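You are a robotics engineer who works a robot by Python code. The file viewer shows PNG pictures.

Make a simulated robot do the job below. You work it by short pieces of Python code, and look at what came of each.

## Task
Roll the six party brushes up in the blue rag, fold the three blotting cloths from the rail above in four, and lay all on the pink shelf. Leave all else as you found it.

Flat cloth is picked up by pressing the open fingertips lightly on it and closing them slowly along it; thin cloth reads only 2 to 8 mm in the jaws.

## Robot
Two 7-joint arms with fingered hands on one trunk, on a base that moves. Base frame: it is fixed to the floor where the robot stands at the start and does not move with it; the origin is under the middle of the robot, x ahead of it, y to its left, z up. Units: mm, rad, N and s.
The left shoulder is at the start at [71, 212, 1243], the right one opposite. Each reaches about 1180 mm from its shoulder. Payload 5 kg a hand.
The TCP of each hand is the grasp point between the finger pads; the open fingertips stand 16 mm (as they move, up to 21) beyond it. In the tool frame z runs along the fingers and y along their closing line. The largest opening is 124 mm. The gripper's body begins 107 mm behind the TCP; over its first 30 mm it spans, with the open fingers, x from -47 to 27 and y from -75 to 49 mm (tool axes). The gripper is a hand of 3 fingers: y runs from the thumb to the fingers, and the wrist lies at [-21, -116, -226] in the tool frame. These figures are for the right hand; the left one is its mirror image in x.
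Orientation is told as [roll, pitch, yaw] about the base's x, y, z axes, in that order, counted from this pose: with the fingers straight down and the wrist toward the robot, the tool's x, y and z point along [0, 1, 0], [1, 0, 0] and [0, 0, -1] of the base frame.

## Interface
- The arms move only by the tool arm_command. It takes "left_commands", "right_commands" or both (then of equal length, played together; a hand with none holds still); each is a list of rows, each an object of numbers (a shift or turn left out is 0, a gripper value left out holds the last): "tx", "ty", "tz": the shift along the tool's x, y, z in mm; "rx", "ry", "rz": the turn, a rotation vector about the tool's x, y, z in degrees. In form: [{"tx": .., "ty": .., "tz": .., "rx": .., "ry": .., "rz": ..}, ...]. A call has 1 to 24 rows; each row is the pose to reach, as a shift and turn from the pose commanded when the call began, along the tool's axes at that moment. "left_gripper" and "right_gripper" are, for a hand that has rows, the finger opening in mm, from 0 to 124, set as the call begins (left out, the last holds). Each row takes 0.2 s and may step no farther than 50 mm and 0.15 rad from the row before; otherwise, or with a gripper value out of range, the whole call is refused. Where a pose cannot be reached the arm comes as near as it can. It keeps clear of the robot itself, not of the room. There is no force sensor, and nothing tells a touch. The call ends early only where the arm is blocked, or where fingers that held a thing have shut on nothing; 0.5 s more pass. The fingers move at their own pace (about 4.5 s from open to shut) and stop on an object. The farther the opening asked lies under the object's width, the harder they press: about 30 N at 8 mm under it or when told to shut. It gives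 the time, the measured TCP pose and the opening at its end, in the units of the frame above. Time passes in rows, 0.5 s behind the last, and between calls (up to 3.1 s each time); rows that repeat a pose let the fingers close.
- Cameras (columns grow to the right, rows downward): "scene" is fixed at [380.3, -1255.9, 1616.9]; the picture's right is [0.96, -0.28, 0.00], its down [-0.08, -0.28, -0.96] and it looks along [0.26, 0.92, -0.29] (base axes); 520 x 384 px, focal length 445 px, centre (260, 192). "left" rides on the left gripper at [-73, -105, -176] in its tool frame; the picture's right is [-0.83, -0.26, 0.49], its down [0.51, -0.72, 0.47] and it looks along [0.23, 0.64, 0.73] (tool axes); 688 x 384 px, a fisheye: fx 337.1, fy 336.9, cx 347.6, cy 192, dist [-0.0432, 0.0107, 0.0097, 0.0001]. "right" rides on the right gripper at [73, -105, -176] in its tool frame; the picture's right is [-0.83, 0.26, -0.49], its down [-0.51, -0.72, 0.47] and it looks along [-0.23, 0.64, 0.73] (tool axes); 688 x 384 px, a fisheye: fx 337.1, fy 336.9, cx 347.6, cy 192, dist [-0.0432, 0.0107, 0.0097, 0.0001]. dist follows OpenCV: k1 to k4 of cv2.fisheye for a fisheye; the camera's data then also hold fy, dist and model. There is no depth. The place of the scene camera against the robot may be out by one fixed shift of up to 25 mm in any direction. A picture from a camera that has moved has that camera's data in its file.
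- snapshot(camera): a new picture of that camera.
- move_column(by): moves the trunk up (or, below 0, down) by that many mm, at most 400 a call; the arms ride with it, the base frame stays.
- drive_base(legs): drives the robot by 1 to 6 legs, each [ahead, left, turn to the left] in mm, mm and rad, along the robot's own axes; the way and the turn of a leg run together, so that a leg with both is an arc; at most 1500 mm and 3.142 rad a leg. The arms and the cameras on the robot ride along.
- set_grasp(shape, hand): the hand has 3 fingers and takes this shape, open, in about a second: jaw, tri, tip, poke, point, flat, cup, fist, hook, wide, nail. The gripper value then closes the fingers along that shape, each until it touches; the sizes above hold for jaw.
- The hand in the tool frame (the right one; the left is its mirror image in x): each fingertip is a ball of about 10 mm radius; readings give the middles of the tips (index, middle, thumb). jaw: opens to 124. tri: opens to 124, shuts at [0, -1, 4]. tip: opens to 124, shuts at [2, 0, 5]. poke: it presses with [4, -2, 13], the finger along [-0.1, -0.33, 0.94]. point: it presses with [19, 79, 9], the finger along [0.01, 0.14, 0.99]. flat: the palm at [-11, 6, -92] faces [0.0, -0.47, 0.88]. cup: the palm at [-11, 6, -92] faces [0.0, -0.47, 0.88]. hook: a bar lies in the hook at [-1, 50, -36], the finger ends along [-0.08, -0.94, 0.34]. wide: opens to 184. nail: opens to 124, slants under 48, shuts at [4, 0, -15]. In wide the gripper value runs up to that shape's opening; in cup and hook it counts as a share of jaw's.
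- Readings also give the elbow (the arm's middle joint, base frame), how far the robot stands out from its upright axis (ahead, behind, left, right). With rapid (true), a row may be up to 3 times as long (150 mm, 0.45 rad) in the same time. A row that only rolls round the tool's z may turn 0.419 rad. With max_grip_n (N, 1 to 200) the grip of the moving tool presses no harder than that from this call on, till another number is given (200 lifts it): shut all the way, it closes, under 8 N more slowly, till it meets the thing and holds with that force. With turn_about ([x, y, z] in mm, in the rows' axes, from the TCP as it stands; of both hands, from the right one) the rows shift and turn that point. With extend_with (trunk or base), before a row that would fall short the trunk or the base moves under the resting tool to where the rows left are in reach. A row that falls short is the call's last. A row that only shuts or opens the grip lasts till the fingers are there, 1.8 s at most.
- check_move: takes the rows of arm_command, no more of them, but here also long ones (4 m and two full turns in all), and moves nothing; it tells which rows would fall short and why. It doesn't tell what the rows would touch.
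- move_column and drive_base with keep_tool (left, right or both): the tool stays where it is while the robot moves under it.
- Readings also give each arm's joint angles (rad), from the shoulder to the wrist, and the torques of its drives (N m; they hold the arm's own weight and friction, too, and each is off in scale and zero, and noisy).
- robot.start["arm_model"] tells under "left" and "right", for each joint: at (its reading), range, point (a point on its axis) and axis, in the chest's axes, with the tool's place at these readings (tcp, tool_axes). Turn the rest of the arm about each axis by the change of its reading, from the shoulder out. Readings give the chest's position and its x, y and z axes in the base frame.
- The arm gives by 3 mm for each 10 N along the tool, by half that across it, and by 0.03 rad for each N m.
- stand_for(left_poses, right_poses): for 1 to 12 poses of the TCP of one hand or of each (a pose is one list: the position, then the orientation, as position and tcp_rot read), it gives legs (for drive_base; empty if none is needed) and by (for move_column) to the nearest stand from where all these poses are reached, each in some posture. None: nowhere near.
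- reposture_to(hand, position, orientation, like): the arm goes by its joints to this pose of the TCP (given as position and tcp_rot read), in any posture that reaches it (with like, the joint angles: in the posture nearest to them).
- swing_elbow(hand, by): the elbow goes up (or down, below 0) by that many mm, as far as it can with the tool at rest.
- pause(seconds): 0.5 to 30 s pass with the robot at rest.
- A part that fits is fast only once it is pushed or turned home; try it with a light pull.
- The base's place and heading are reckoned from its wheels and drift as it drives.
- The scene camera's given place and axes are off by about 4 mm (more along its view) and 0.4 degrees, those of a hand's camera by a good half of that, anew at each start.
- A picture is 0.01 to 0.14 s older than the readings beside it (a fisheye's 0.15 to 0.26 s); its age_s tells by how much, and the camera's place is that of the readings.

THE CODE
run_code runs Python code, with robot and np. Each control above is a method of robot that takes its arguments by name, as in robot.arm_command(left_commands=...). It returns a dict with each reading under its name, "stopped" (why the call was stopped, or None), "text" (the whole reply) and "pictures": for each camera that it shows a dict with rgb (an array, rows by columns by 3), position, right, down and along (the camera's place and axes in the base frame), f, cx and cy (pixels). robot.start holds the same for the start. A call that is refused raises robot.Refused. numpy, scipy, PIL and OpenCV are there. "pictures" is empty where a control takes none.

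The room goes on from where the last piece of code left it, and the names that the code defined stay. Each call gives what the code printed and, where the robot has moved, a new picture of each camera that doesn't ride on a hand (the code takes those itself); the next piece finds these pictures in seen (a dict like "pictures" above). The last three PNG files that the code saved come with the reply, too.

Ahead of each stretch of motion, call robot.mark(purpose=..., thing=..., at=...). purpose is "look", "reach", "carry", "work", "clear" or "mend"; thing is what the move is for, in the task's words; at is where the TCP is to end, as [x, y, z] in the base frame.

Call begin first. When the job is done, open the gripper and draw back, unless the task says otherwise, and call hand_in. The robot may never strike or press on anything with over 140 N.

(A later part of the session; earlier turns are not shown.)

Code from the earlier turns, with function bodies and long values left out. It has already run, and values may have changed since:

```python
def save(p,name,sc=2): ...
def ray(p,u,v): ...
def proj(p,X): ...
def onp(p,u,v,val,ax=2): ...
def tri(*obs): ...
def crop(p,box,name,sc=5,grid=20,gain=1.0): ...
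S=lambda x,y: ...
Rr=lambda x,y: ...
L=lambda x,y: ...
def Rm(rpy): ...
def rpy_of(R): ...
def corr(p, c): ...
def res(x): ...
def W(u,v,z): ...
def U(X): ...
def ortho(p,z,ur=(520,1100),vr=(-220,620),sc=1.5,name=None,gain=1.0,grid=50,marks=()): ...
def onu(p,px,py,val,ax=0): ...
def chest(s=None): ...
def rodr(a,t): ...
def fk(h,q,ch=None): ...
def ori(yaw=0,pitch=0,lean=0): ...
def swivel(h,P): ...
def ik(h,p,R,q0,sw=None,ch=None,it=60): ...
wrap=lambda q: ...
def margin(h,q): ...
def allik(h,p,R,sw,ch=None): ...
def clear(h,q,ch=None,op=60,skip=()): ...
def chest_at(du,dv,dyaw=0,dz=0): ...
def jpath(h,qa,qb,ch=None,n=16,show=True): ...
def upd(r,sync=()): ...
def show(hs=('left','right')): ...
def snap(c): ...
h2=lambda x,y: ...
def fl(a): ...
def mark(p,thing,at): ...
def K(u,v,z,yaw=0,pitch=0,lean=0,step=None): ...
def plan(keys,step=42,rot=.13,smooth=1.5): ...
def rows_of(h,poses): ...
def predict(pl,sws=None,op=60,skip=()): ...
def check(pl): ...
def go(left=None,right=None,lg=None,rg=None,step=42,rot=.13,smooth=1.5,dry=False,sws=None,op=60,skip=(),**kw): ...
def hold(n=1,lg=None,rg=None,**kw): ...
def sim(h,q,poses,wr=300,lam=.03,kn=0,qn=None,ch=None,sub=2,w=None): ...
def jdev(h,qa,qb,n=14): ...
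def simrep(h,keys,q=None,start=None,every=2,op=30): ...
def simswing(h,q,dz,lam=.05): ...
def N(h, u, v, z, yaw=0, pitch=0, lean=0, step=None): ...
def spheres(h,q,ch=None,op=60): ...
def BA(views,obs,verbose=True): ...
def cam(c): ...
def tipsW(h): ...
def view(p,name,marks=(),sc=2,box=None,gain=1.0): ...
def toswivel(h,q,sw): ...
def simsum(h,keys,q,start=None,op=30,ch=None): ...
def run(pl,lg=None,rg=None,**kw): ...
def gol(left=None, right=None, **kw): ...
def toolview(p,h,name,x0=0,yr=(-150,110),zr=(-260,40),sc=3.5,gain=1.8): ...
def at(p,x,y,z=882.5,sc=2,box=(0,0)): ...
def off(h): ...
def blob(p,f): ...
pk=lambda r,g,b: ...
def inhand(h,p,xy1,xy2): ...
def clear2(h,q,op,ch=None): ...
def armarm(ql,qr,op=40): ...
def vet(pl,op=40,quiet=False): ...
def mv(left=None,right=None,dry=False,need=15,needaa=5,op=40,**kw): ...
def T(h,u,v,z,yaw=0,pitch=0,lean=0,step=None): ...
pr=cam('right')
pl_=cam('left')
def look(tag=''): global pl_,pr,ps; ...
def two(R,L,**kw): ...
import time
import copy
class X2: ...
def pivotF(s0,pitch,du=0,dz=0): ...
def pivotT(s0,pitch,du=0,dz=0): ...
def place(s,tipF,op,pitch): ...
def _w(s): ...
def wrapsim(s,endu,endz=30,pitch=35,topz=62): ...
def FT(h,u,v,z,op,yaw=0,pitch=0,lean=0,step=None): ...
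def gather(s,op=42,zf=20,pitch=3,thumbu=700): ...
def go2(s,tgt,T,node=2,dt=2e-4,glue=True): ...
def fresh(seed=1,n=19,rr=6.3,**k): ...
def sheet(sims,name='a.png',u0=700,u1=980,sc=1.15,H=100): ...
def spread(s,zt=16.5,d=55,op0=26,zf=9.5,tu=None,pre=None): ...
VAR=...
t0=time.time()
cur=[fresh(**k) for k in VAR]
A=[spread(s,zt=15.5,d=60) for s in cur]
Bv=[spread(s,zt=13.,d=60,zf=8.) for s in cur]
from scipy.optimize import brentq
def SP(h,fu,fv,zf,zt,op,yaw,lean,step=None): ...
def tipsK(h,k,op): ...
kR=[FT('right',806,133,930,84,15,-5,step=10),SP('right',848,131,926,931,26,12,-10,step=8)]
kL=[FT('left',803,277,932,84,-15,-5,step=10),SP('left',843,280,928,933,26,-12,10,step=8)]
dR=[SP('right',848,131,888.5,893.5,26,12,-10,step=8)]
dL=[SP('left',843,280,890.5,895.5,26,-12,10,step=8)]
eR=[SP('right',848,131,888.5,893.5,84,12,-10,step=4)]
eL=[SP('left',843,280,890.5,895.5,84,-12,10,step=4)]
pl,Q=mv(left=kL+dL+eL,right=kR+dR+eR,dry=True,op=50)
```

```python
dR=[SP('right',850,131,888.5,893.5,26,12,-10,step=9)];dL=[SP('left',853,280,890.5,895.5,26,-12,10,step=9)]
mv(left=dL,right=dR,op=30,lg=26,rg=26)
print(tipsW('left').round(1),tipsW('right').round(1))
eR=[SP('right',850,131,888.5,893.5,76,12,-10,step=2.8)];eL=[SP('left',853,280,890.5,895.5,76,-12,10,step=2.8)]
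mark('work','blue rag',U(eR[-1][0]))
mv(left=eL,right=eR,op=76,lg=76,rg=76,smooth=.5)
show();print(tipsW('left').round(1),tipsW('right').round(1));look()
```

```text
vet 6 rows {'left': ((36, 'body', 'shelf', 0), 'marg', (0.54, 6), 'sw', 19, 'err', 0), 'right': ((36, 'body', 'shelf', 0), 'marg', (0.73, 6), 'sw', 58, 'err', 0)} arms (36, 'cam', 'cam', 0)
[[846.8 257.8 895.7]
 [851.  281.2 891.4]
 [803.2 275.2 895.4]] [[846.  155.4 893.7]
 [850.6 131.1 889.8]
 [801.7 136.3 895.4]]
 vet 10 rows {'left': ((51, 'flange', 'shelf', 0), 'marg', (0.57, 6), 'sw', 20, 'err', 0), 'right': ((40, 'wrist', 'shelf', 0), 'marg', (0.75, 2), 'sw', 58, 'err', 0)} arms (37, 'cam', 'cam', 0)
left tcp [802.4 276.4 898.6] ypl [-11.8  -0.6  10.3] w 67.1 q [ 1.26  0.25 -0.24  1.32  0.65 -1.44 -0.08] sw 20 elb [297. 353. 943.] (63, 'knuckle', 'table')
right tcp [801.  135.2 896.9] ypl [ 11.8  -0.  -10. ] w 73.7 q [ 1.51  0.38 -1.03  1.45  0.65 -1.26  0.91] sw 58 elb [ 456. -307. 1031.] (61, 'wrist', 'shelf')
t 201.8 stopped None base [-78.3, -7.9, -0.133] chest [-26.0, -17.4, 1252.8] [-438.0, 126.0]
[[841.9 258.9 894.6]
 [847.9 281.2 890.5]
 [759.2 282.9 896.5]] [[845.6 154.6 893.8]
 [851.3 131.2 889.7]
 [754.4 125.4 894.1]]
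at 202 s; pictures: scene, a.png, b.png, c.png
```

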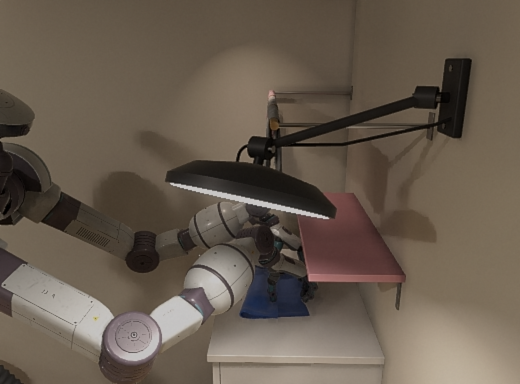

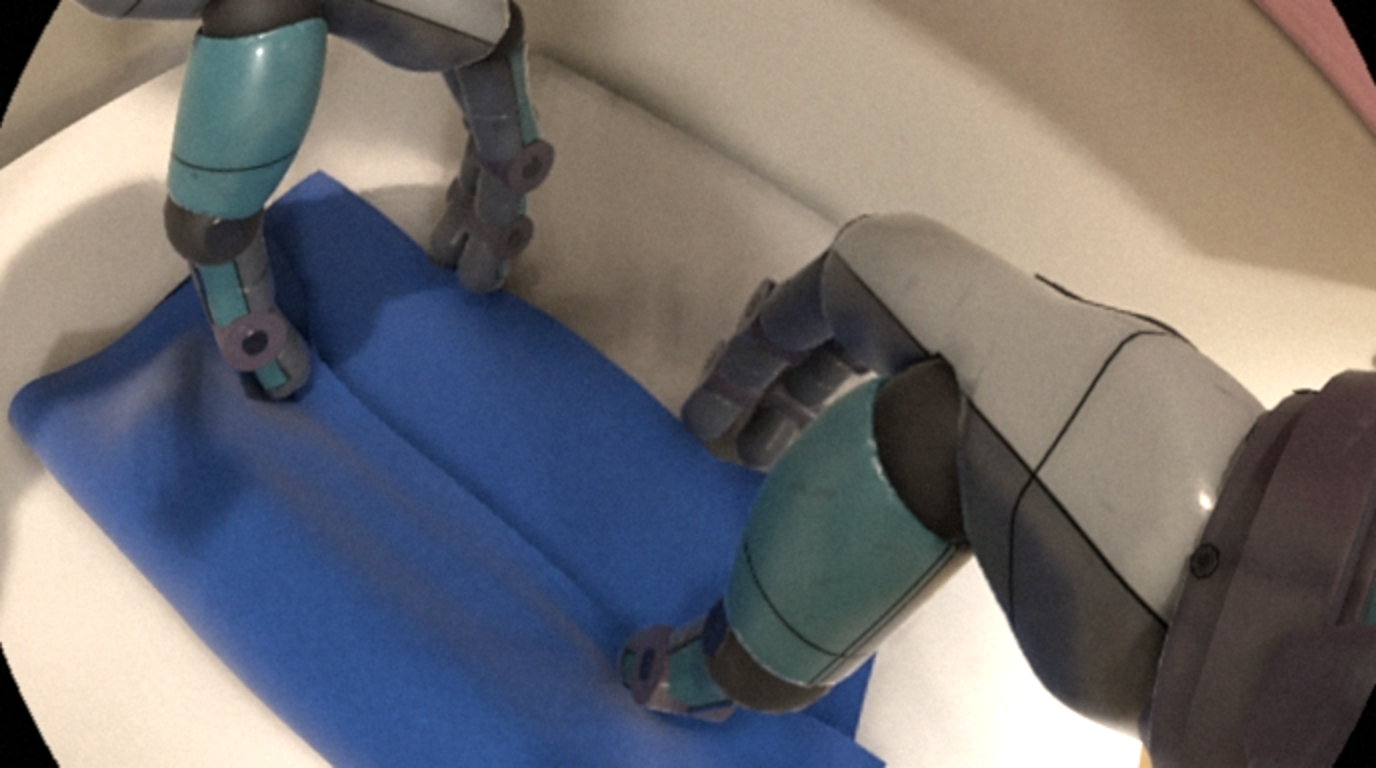

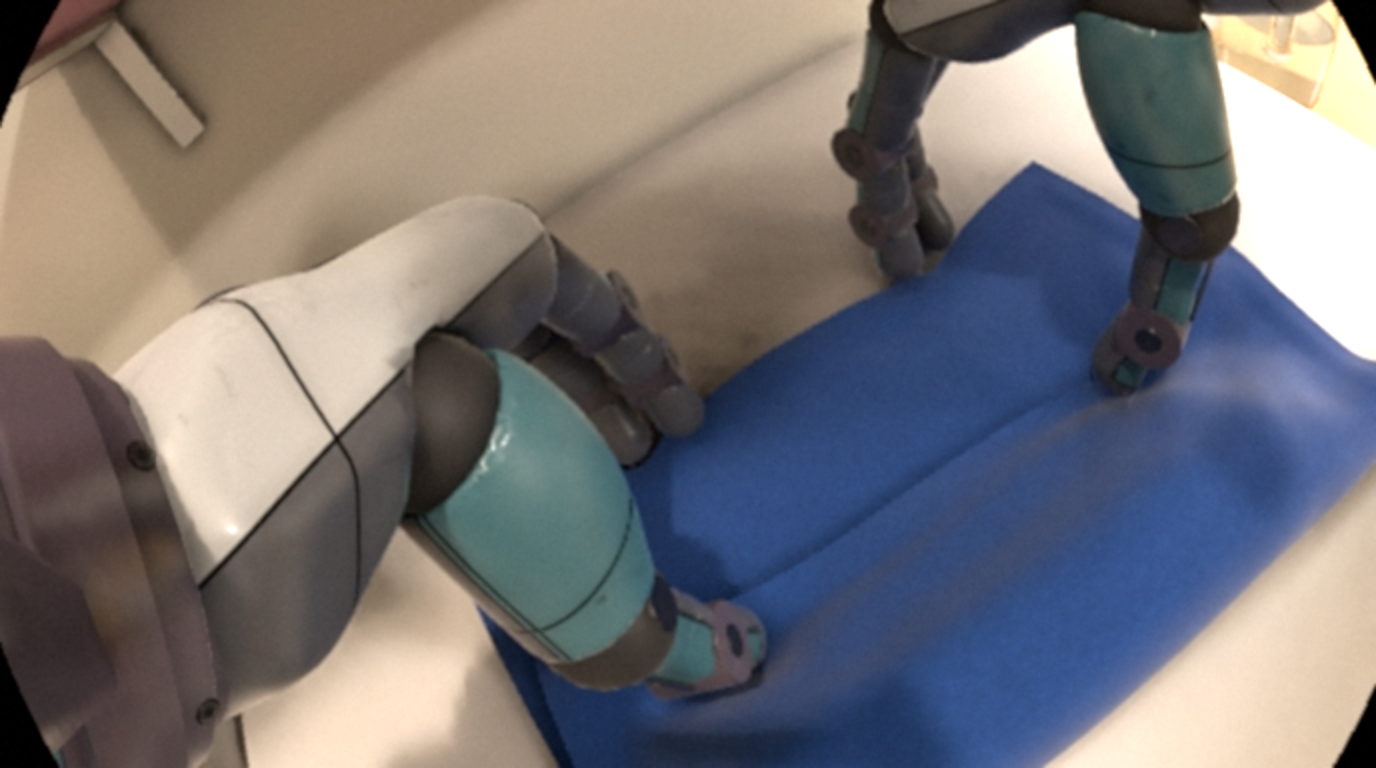

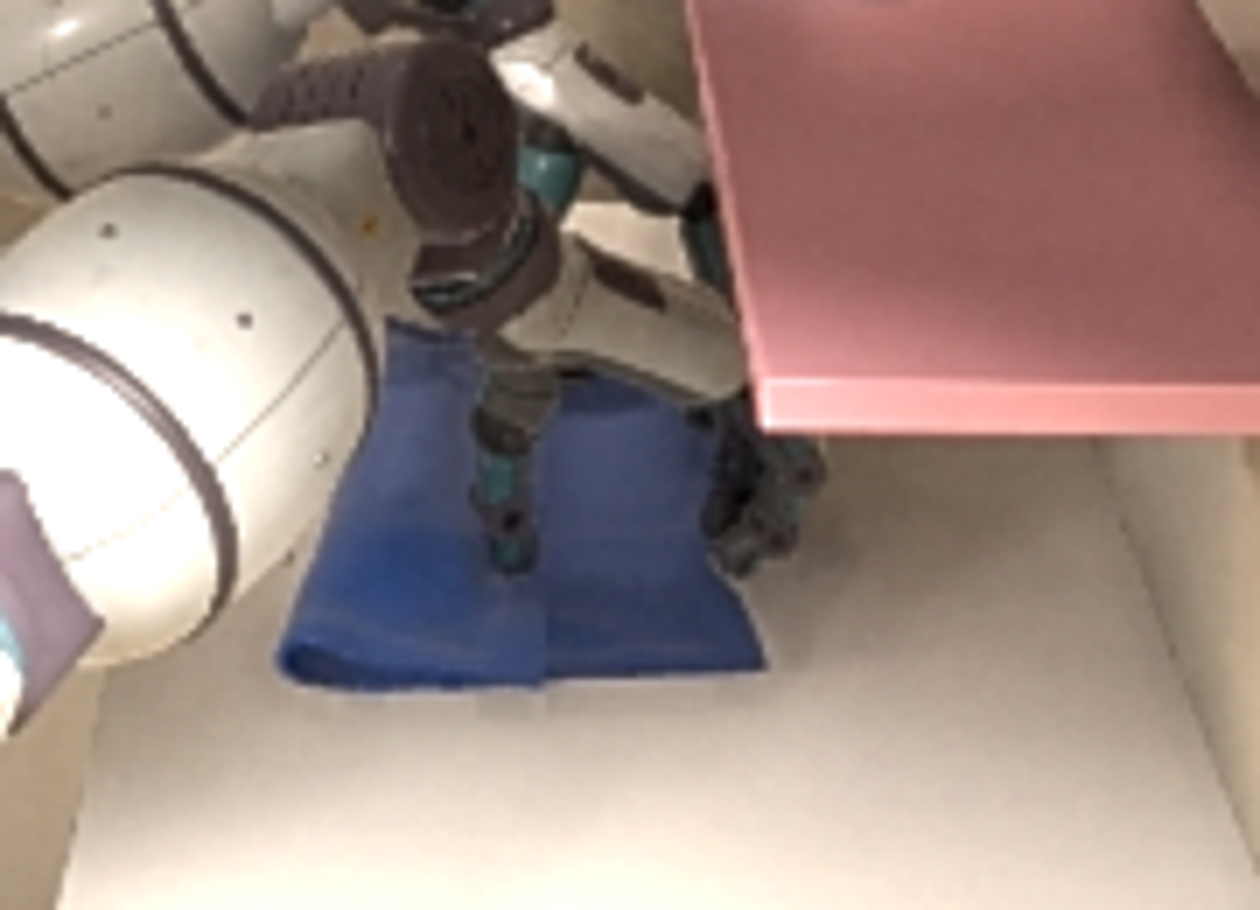

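```python
ortho(pr,886,ur=(620,880),vr=(20,400),sc=3,name='b.png',gain=1.7)
ortho(pl_,886,ur=(620,880),vr=(20,400),sc=3,name='c.png',gain=1.7)
def fresh(seed=1,n=19,rr=6.2,flat=False,**k):
    s=X2(n=n,seed=seed,rr=rr,**k);rc=1.85
    pts=np.array([(843,rc),(675,rc)]+[(675-10*np.sin(a),rc+10-10*np.cos(a)) for a in np.linspace(0,np.pi,8)[1:]]+[(708,rc+(21 if flat else 29)),(738,rc+19),(755,rc+7),(770,rc+4)],float)
    cs=np.r_[0,np.cumsum(np.linalg.norm(np.diff(pts,axis=0),axis=1))];t=np.linspace(0,cs[-1],n)
    s.x[:n]=np.c_[np.interp(t,cs,pts[:,0]),np.interp(t,cs,pts[:,1])];s.l0[:]=cs[-1]/(n-1)*.997
    ru=(676 if flat else 682)+np.array([0,1,2,3,4,5 if flat else 1.5+seed%2])*(2*rr+.2);s.x[n:n+6]=np.c_[ru,2*rc+rr+np.array([0,0,0,0,0,0 if flat else 1.74*rr])];s.gp=None;s.Ltot=cs[-1]
    return go2(s,None,.4,glue=False)
VAR=[dict(seed=0,mucc=1.,muct=.6,murod=.9,flat=True),dict(seed=1,mucc=1.,muct=.6,murod=1.,murr=.7,mrod=15e-6),dict(seed=3,mucc=.9,muct=.8,murod=.9,murr=.8,n=17,flat=True,mrod=12e-6),dict(seed=2,mucc=.7,muct=.4,murod=.7,murr=.5,n=21,mrod=12e-6)]
t0=time.time();cur=[fresh(**k) for k in VAR];print(cur[0].Ltot)
def freelen(s,node):
    c=s.ctr();L=0
    for i in range(node,s.n-1):
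        if np.linalg.norm(s.x[s.n:s.F]-s.x[i+1],axis=1).min()<s.rr+6: return L+s.l0[0],s.x[i+1].copy()
        L+=s.l0[0]
out=[]
for c in cur:
    shots=[]
    for top in [(745,88),(728,108),(715,130)]:
        s=copy.deepcopy(c);s.shots=[];go2(s,(785,55),.3);go2(s,top,.5).shot(str(top))
        L,p=freelen(s,2);far=s.x[s.n:s.F,0].max()+6;Lr=top[1]-22
        for a in(35,65,90): go2(s,(far-8-Lr*np.sin(np.radians(a))+4*a/90,24+(Lr-4)*np.cos(np.radians(a))+8*a/90),.3)
        go2(s,s.gp+[-2,-10],.15);go2(s,None,.4,glue=False).shot('end');shots+=s.shots
    s.shots=shots;out.append(s)
sheet(out,sc=1.2,u0=570,u1=830,H=135);print(time.time()-t0)
```

```text
298.34038213653145
37.812278270721436
at 202 s; pictures: b.png, c.png, a.png
```

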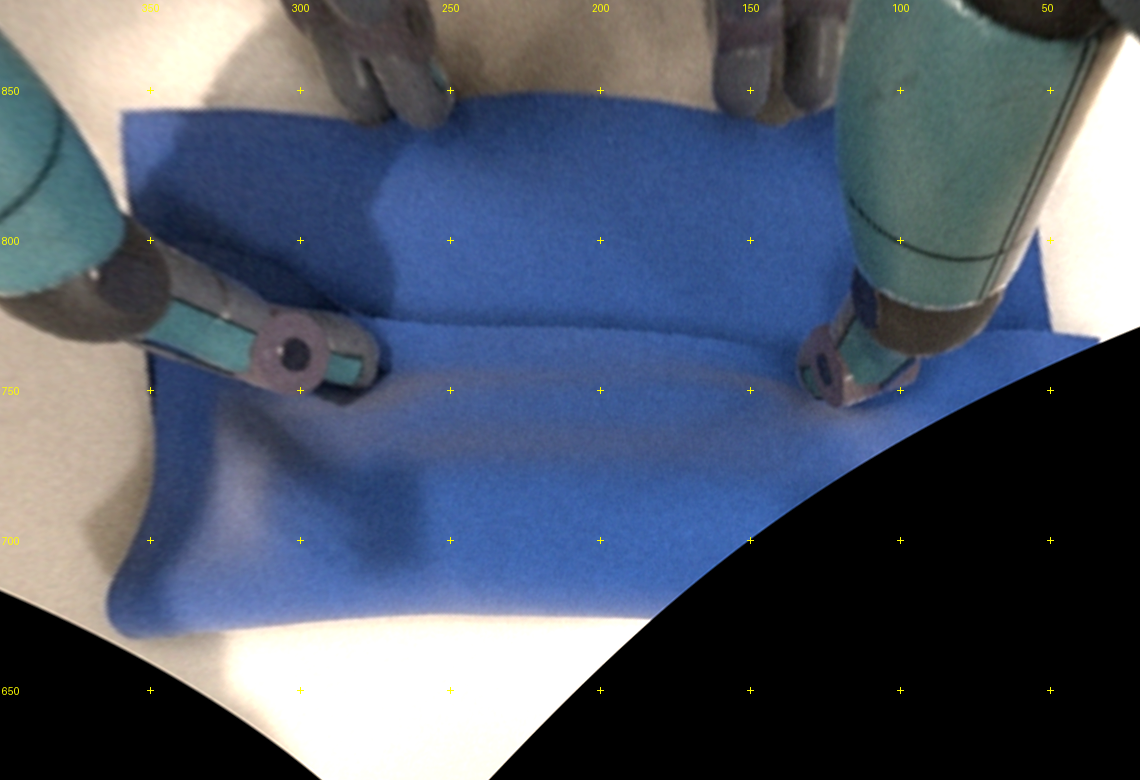

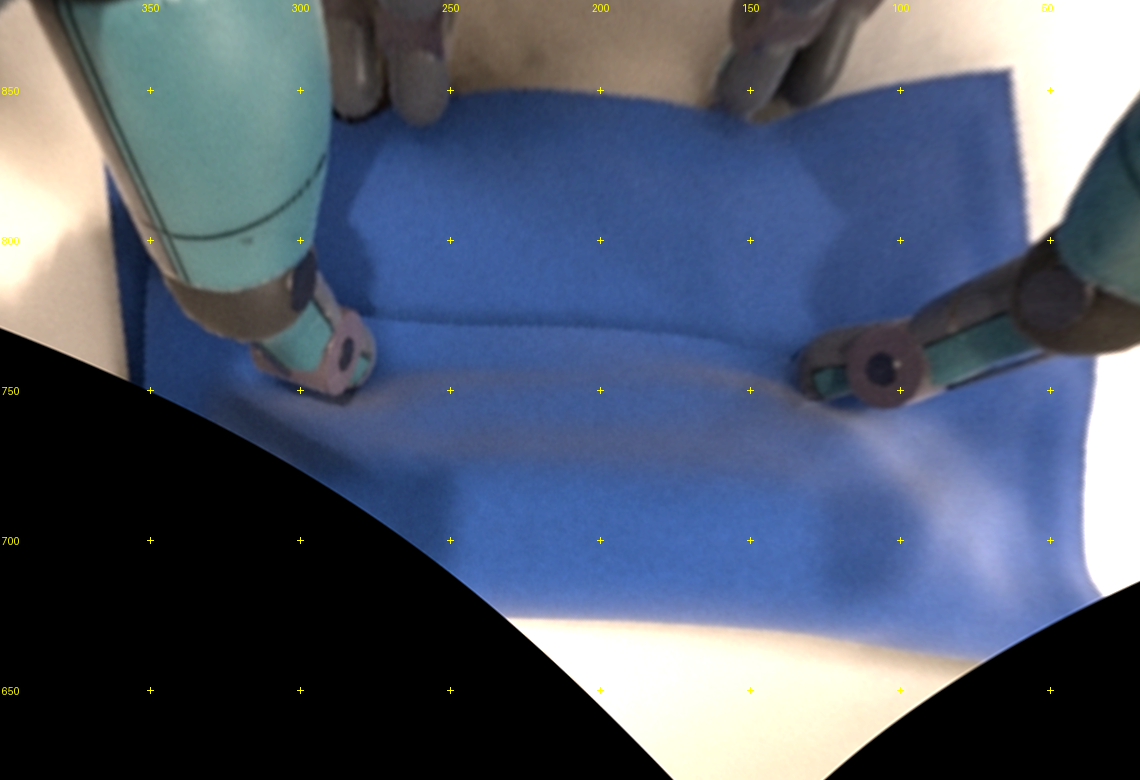

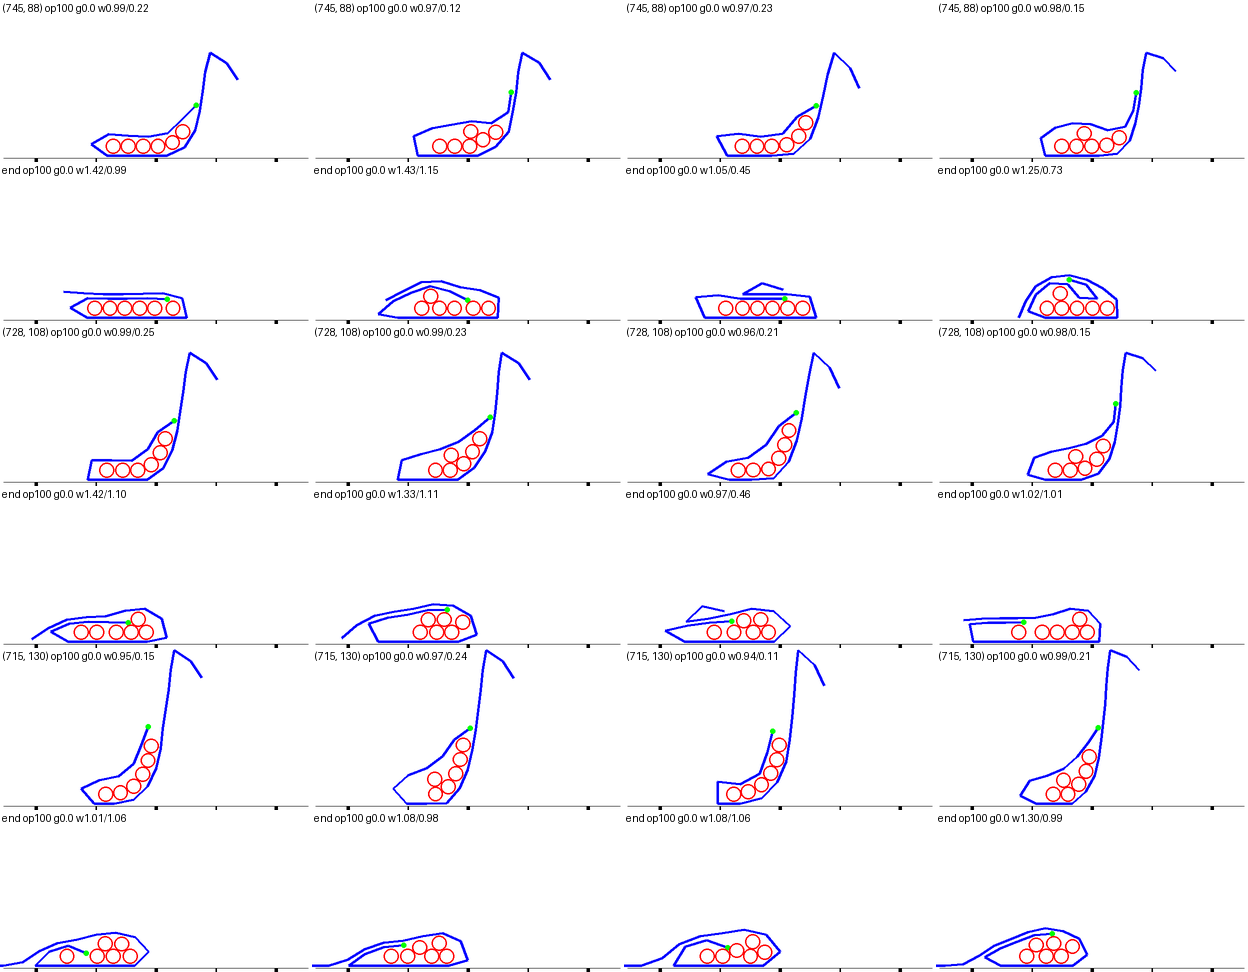

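```python
import os;print(os.cpu_count())
def midpose(cu,cz,pitch,op):
    # pose whose tip midpoint is at (cu,cz)
    r=np.radians(pitch);z=np.array([np.sin(r),-np.cos(r)]);return np.r_[np.array([cu,cz])-z*4.2,pitch]
def land(s,fu=None,tu=None,zf=18.5,zt=12):
    s=copy.deepcopy(s);s.shots=[];fu=fu or s.x[s.n:s.F,0].max()+21;tu=tu or s.x[:s.n,0].min()-12
    L=np.hypot(fu-tu,zf-zt);s.op=L-19.5;a=np.degrees(np.arctan2(zf-zt+1.5,fu-tu));p=place(s,(fu,zf),s.op,a);s.pose=p+[0,30,0];s.setf();return s.go(p,.2)
def tuck(s,p1=22,zt1=18,lift=12,p2=-45,fmax=6,opE=24):
    s=land(s).shot('land');th=s.x[s.F].copy()
    T=(s.op-40)/55
    s.go(pivotT(s,p1*.6,6,(zt1-th[1])*.6),T*.6,op=opE,fmax=fmax,spd=55).shot('g1')
    s.go(pivotT(s,p1,4,(zt1-th[1])*.4),T*.4+.25,op=opE,fmax=fmax,spd=55).shot('g2')
    s.go(s.pose+[0,lift,-p1],.35,op=opE,fmax=fmax,spd=55).shot('lift')
    s.go(s.pose+[8,2,p2],.5,op=opE,fmax=fmax,spd=55).shot('rot')
    s.go(s.pose+[0,15-s.x[s.F+2,1],0],.35,op=opE,fmax=fmax,spd=55).shot('down')
    s.go(s.pose+[6,8,10],.4,op=60,spd=90);s.go(s.pose+[30,60,0],.4).go(s.pose,.2).shot('off');return s
t0=time.time();out=[tuck(c) for c in cur];sheet(out,sc=1.3,u0=620,u1=860,H=90);print(time.time()-t0)
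```

```text
2
19.883147716522217
at 202 s; pictures: a.png
```

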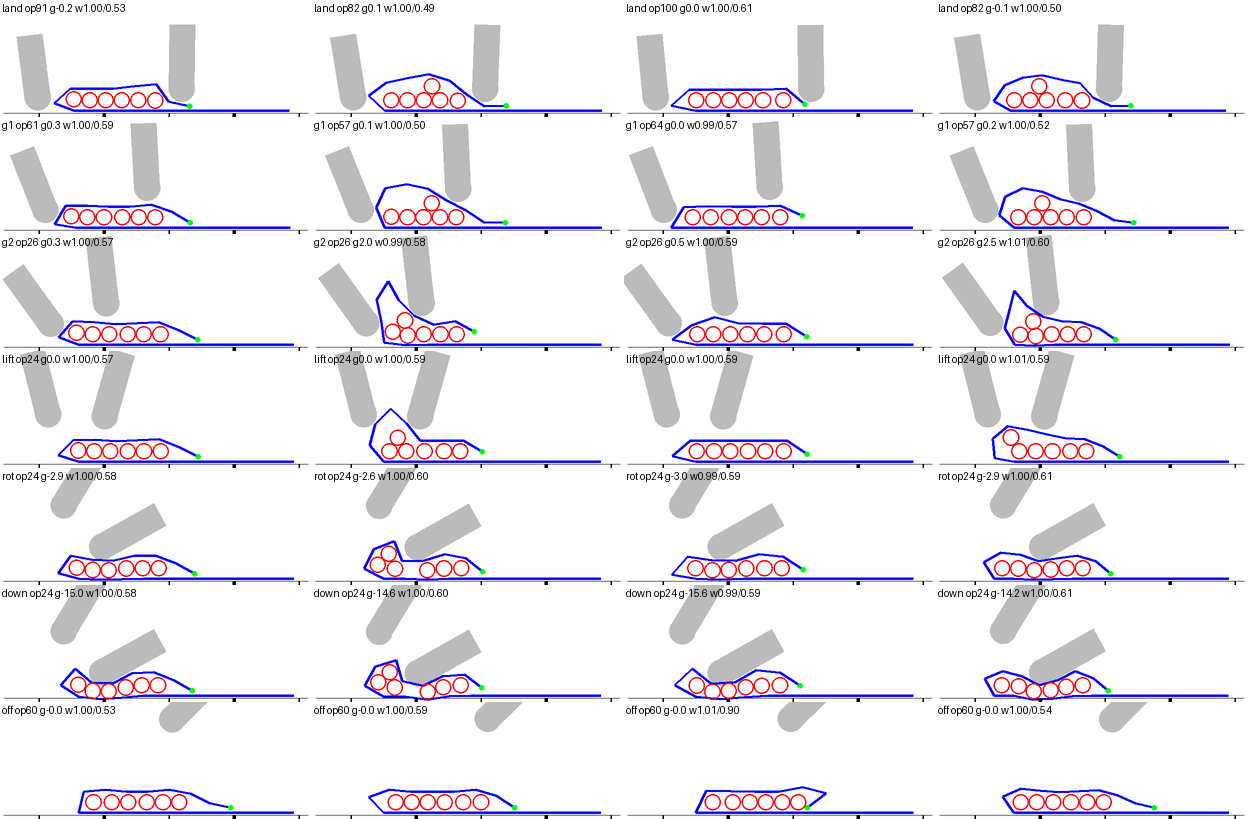

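```python
def tuck(s,p1=12,rise=8,lift=12,p2=-45,fmax=6,opE=24,zf=17.5,zt=11):
    s=land(s,zf=zf,zt=zt);p0=s.pose[2]
    s.go(pivotT(s,p0,14,0),.6,op=opE,fmax=fmax,spd=55).shot('g1')
    s.go(pivotT(s,p1,8,rise),.8,op=opE,fmax=fmax,spd=55).shot('g2')
    s.go(s.pose+[0,lift,-p1],.5,op=opE,fmax=fmax,spd=55).shot('lift')
    s.go(s.pose+[8,2,p2],.5,op=opE,fmax=fmax,spd=55).shot('rot')
    s.go(s.pose+[0,15-s.x[s.F+2,1],0],.35,op=opE,fmax=fmax,spd=55).shot('down')
    s.go(s.pose+[6,8,10],.4,op=60,spd=90);s.go(s.pose+[30,60,0],.4).go(s.pose,.2).shot('off');return s
t0=time.time();out=[tuck(c) for c in cur];sheet(out,sc=1.3,u0=620,u1=860,H=90)
out=[tuck(c,p1=3,rise=5,fmax=10,zf=16,lift=16) for c in cur];sheet(out,'b.png',sc=1.3,u0=620,u1=860,H=90);print(time.time()-t0)
```

```text
42.59402394294739
at 202 s; pictures: a.png, b.png
```

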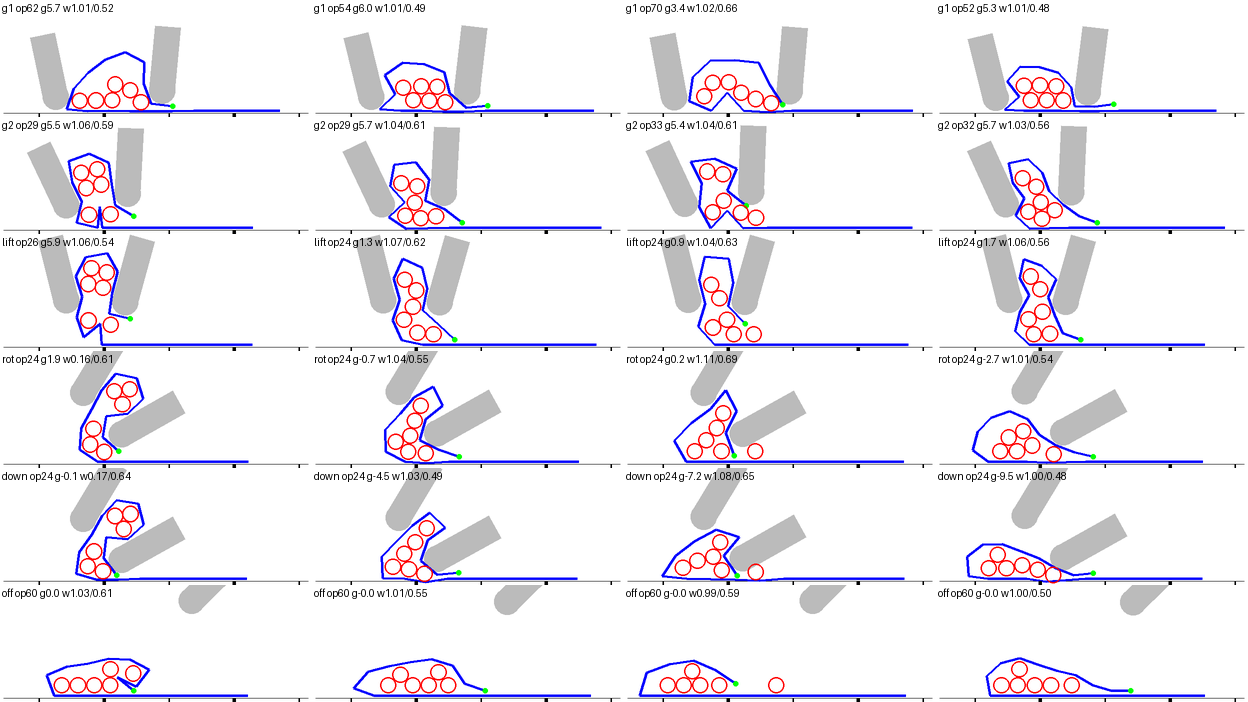

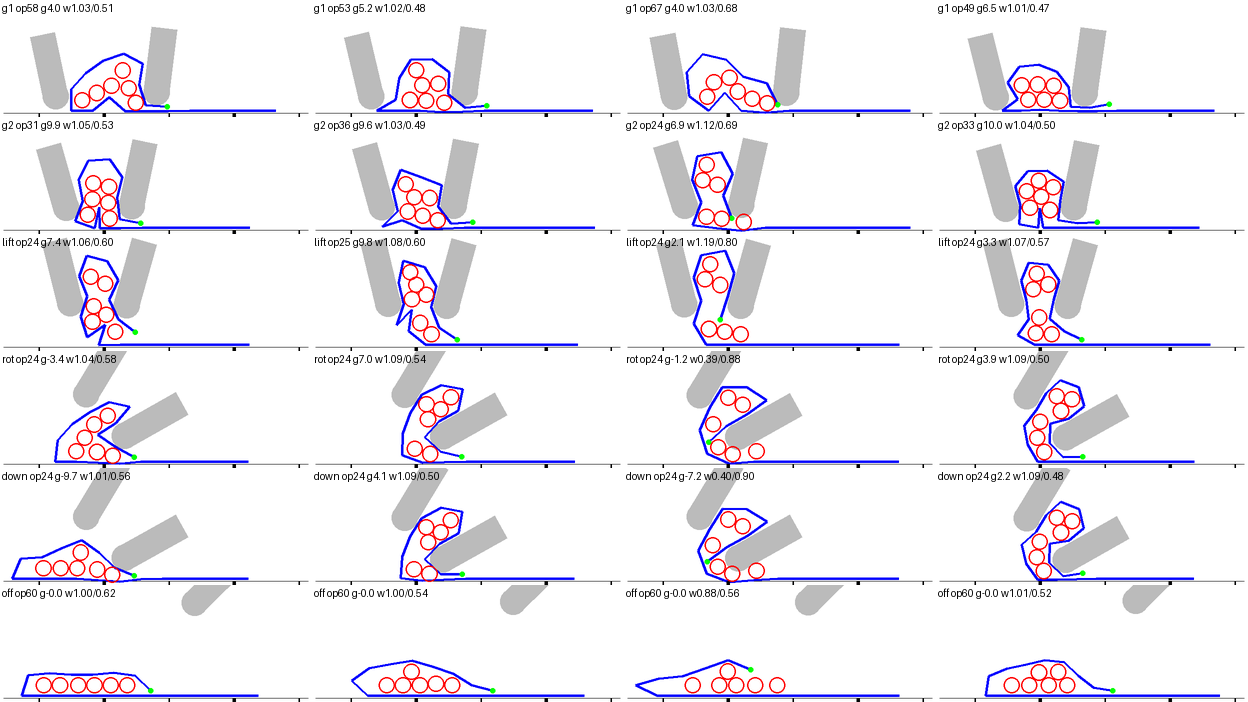

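```python
def path(s,pts,node,spd=170):
    for p in pts:
        p0=s.gp if s.gp is not None else s.x[node];go2(s,p,max(.08,np.linalg.norm(np.array(p)-p0)/spd),node=node)
    return s
t0=time.time();X1=[]
for c in cur:
    s=copy.deepcopy(c);s.shots=[]
    path(s,[(790,60),(765,110),(752,135)],2).shot('a');path(s,[(735,140)],2).shot('b');path(s,[(700,135)],2).shot('c');path(s,[(675,125)],2).shot('d')
    path(s,[(760,125),(830,85),(865,20)],2,220);go2(s,None,.3,glue=False).shot('back');X1.append(s)
sheet(X1,sc=1.0,u0=590,u1=910,H=150);print(time.time()-t0)
```

```text
13.980361938476562
at 202 s; pictures: a.png
```

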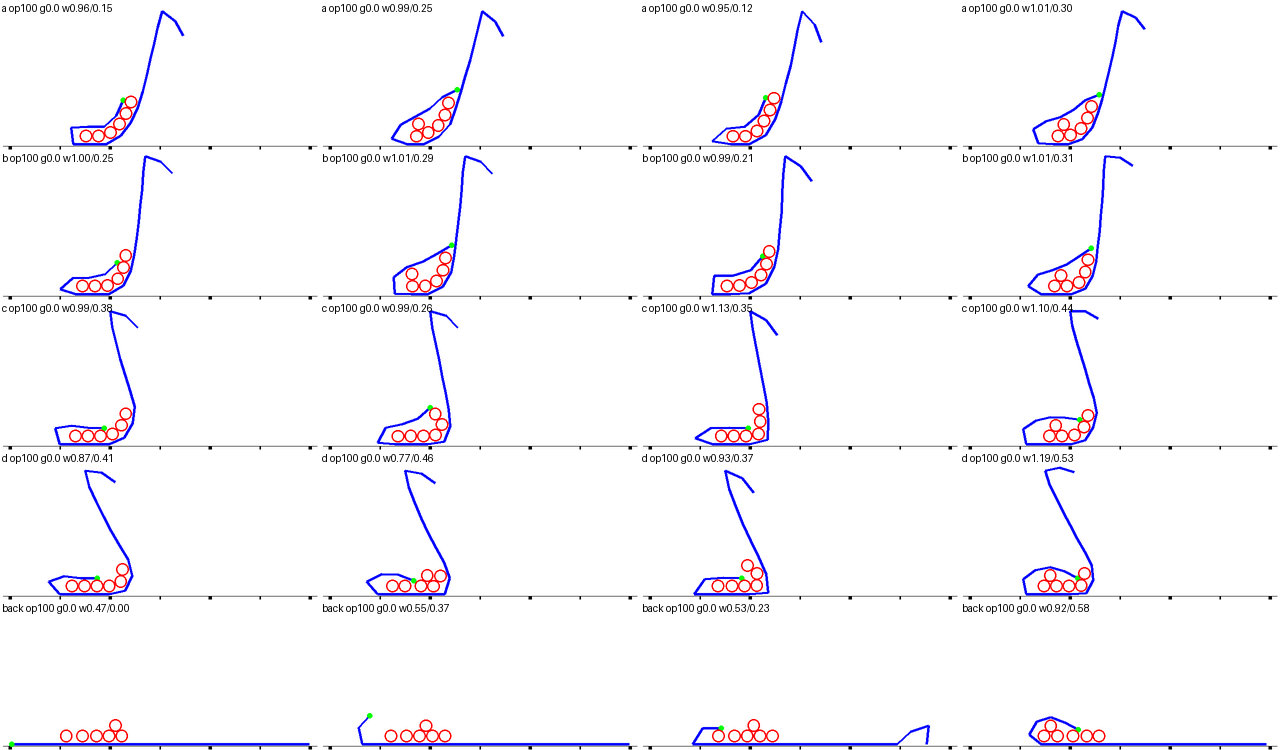

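```python
def TH(h,tu,tv,zt,zf,op,yaw,lean,step=None,pitch=None):
    m=1 if h=='right' else -1;f=np.array([-3.8*m,op/2+9.5,5.3]);t=np.array([0,-op/2-10.3,3.1])
    p=pitch if pitch is not None else brentq(lambda p:(ori(yaw,p,lean)@(t-f))[2]-(zt-zf),-40,40);R=ori(yaw,p,lean)
    return (W(tu,tv,zt)-R@t,R,step)
kR=[TH('right',760,126,908,901,70,11,-8,step=6),TH('right',779,122,905,902,52,10,-4,step=4),TH('right',779,122,889.3,886.7,52,10,-4,step=6)]
kL=[TH('left',763,284,910,903,64,-11,8,step=6),TH('left',780,288,907,904,52,-10,4,step=4),TH('left',780,288,891.3,888.7,52,-10,4,step=6)]
print(tipsK('right',kR[-1],52),tipsK('left',kL[-1],52))
mark('reach','blue rag',U(kR[-1][0]))
mv(left=kL,right=kR,op=52,lg=52,rg=52)
show();print(tipsW('left').round(1),tipsW('right').round(1));look()
```

```text
[[848.  142.9 887.6]
 [852.4 118.9 885.8]
 [779.  122.  889.3]] [[849.  267.1 889.6]
 [853.4 291.1 887.8]
 [780.  288.  891.3]]
 vet 10 rows {'left': ((55, 'flange', 'shelf', 3), 'marg', (0.53, 6), 'sw', 22, 'err', 0), 'right': ((51, 'wrist', 'shelf', 3), 'marg', (0.67, 6), 'sw', 60, 'err', 0)} arms (15, 'cam', 'cam', 6)
!! ['stopped in row 5 (left hand): the held thing left the tool; the commanded pose is now the measured one']
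STOPPED stopped in row 5 (left hand): the held thing left the tool; the commanded pose is now the measured one
Traceback (most recent call last):
  File "code112", line 9, in <module>
    mv(left=kL,right=kR,op=52,lg=52,rg=52)
    ~~^^^^^^^^^^^^^^^^^^^^^^^^^^^^^^^^^^^^
  File "code61", line 35, in mv
    return run(pl,**kw)
  File "code37", line 14, in run
    upd(r,list(pl));print('STOPPED',r['stopped']);raise RuntimeError('stopped')
                                                  ^^^^^^^^^^^^^^^^^^^^^^^^^^^^^
RuntimeError: stopped
at 203 s; pictures: scene
```

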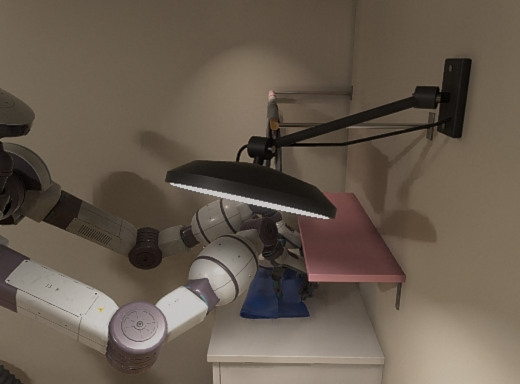

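```python
show();print(tipsW('left').round(1),tipsW('right').round(1));look()
ortho(pr,886,ur=(620,880),vr=(20,400),sc=3,name='a.png',gain=1.7)
ortho(pl_,886,ur=(620,880),vr=(20,400),sc=3,name='b.png',gain=1.7)
```

```text
left tcp [807.7 279.3 909.6] ypl [-10.5  -2.8   7.1] w 46.6 q [ 1.3   0.24 -0.28  1.31  0.59 -1.48 -0.05] sw 21 elb [308. 354. 956.] (53, 'flange', 'shelf')
right tcp [808.  132.4 908.4] ypl [10.7 -1.9 -6.9] w 51.0 q [ 1.55  0.35 -1.04  1.41  0.66 -1.33  0.9 ] sw 58 elb [ 465. -294. 1045.] (51, 'wrist', 'shelf')
t 203.1 stopped stopped in row 5 (left hand): the held thing left the tool; the commanded pose is now the measured one base [-78.3, -7.9, -0.133] chest [-25.6, -17.6, 1252.7] [-438.0, 126.0]
[[840.3 264.7 903.8]
 [843.5 286.2 900.9]
 [772.1 286.  907.2]] [[839.5 147.2 903.8]
 [845.4 124.1 900.1]
 [771.8 126.1 905.2]]
at 203 s; pictures: c.png, a.png, b.png
```

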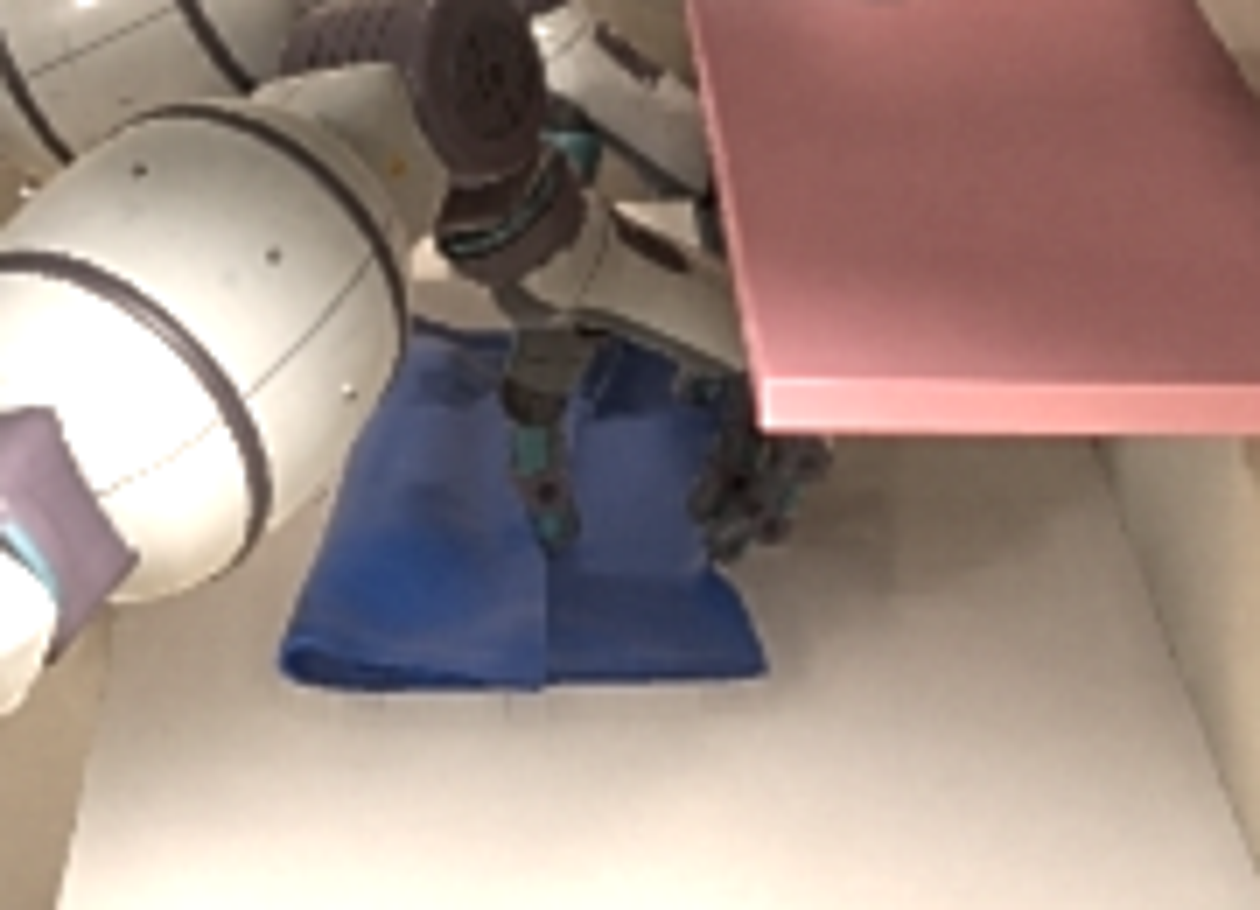

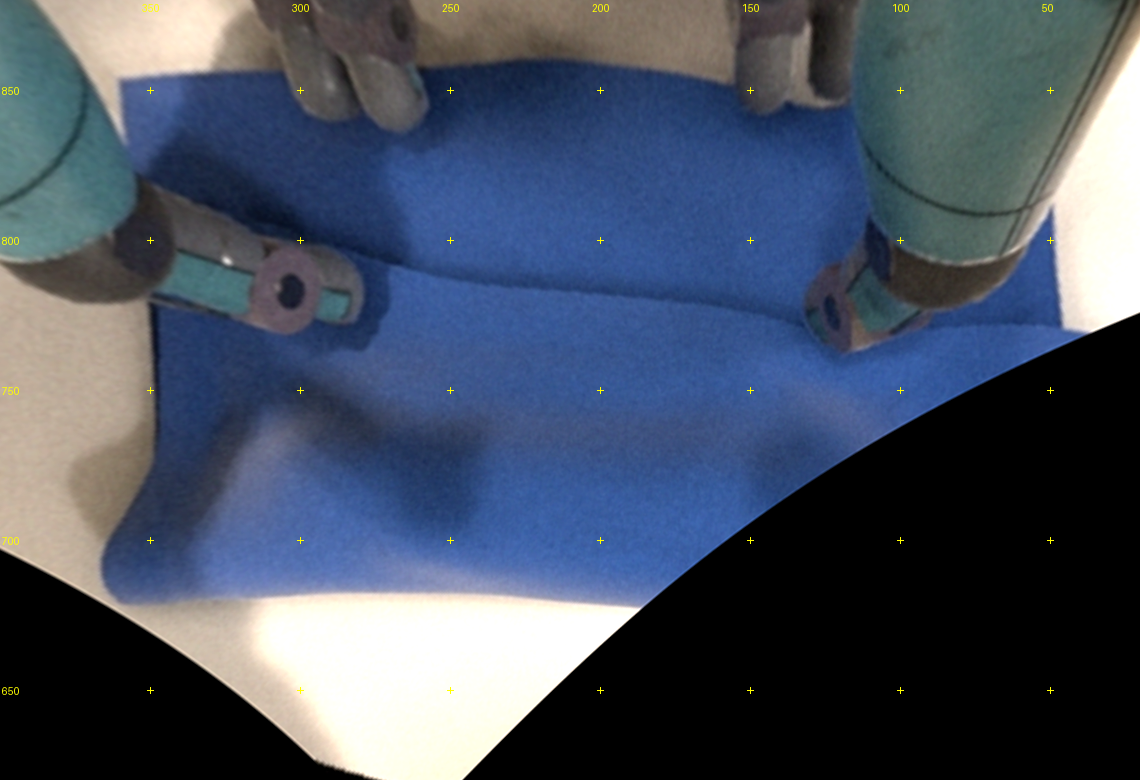

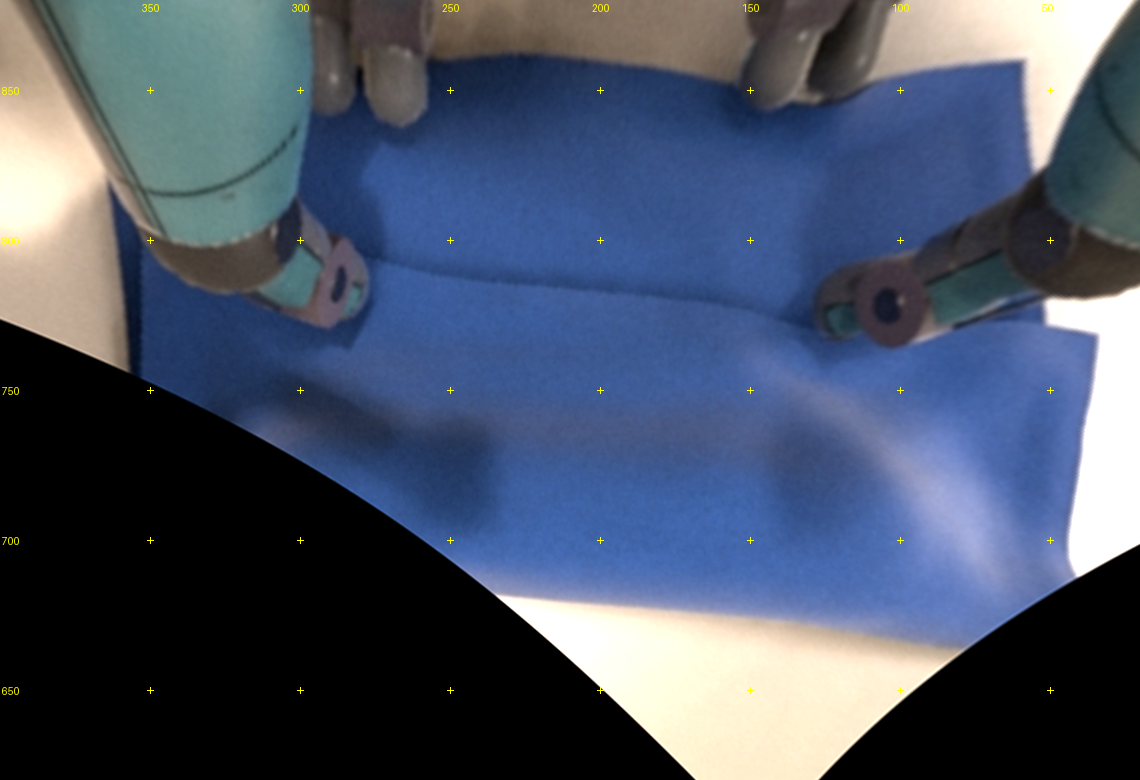

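```python
kR=[TH('right',787,122,903,900,52,10,-4,step=5),TH('right',787,122,889.3,886.7,52,10,-4,step=6)]
kL=[TH('left',799,287,906,903,52,-10,4,step=7),TH('left',799,287,891.3,888.7,52,-10,4,step=6)]
mv(left=kL,right=kR,op=52,lg=52,rg=52)
show();print(tipsW('left').round(1),tipsW('right').round(1));look()
```

```text
vet 8 rows {'left': ((40, 'flange', 'shelf', 4), 'marg', (0.53, 6), 'sw', 22, 'err', 0), 'right': ((46, 'wrist', 'shelf', 4), 'marg', (0.68, 6), 'sw', 60, 'err', 0)} arms (15, 'cam', 'cam', 4)
 off left [-0.9 -0.4  3. ]
 off right [-0.8  0.3  2. ]
left tcp [833.8 280.6 897.3] ypl [-10.1  -0.4   3.9] w 51.4 q [ 1.32  0.23 -0.3   1.24  0.55 -1.39 -0.08] sw 22 elb [316. 347. 961.] (46, 'flange', 'shelf')
right tcp [822.  128.4 894.3] ypl [ 9.8 -0.3 -4.1] w 52.4 q [ 1.55  0.33 -1.06  1.37  0.6  -1.31  0.9 ] sw 59 elb [ 466. -286. 1044.] (48, 'wrist', 'shelf')
t 205.1 stopped None base [-78.3, -7.9, -0.133] chest [-26.8, -17.5, 1252.9] [-438.0, 126.0]
[[867.9 266.5 892.9]
 [871.3 288.6 890.9]
 [797.9 287.5 894.7]] [[854.7 142.2 889.9]
 [860.  119.5 888.2]
 [785.3 122.4 891.4]]
at 205 s; pictures: scene, a.png, b.png, c.png
```

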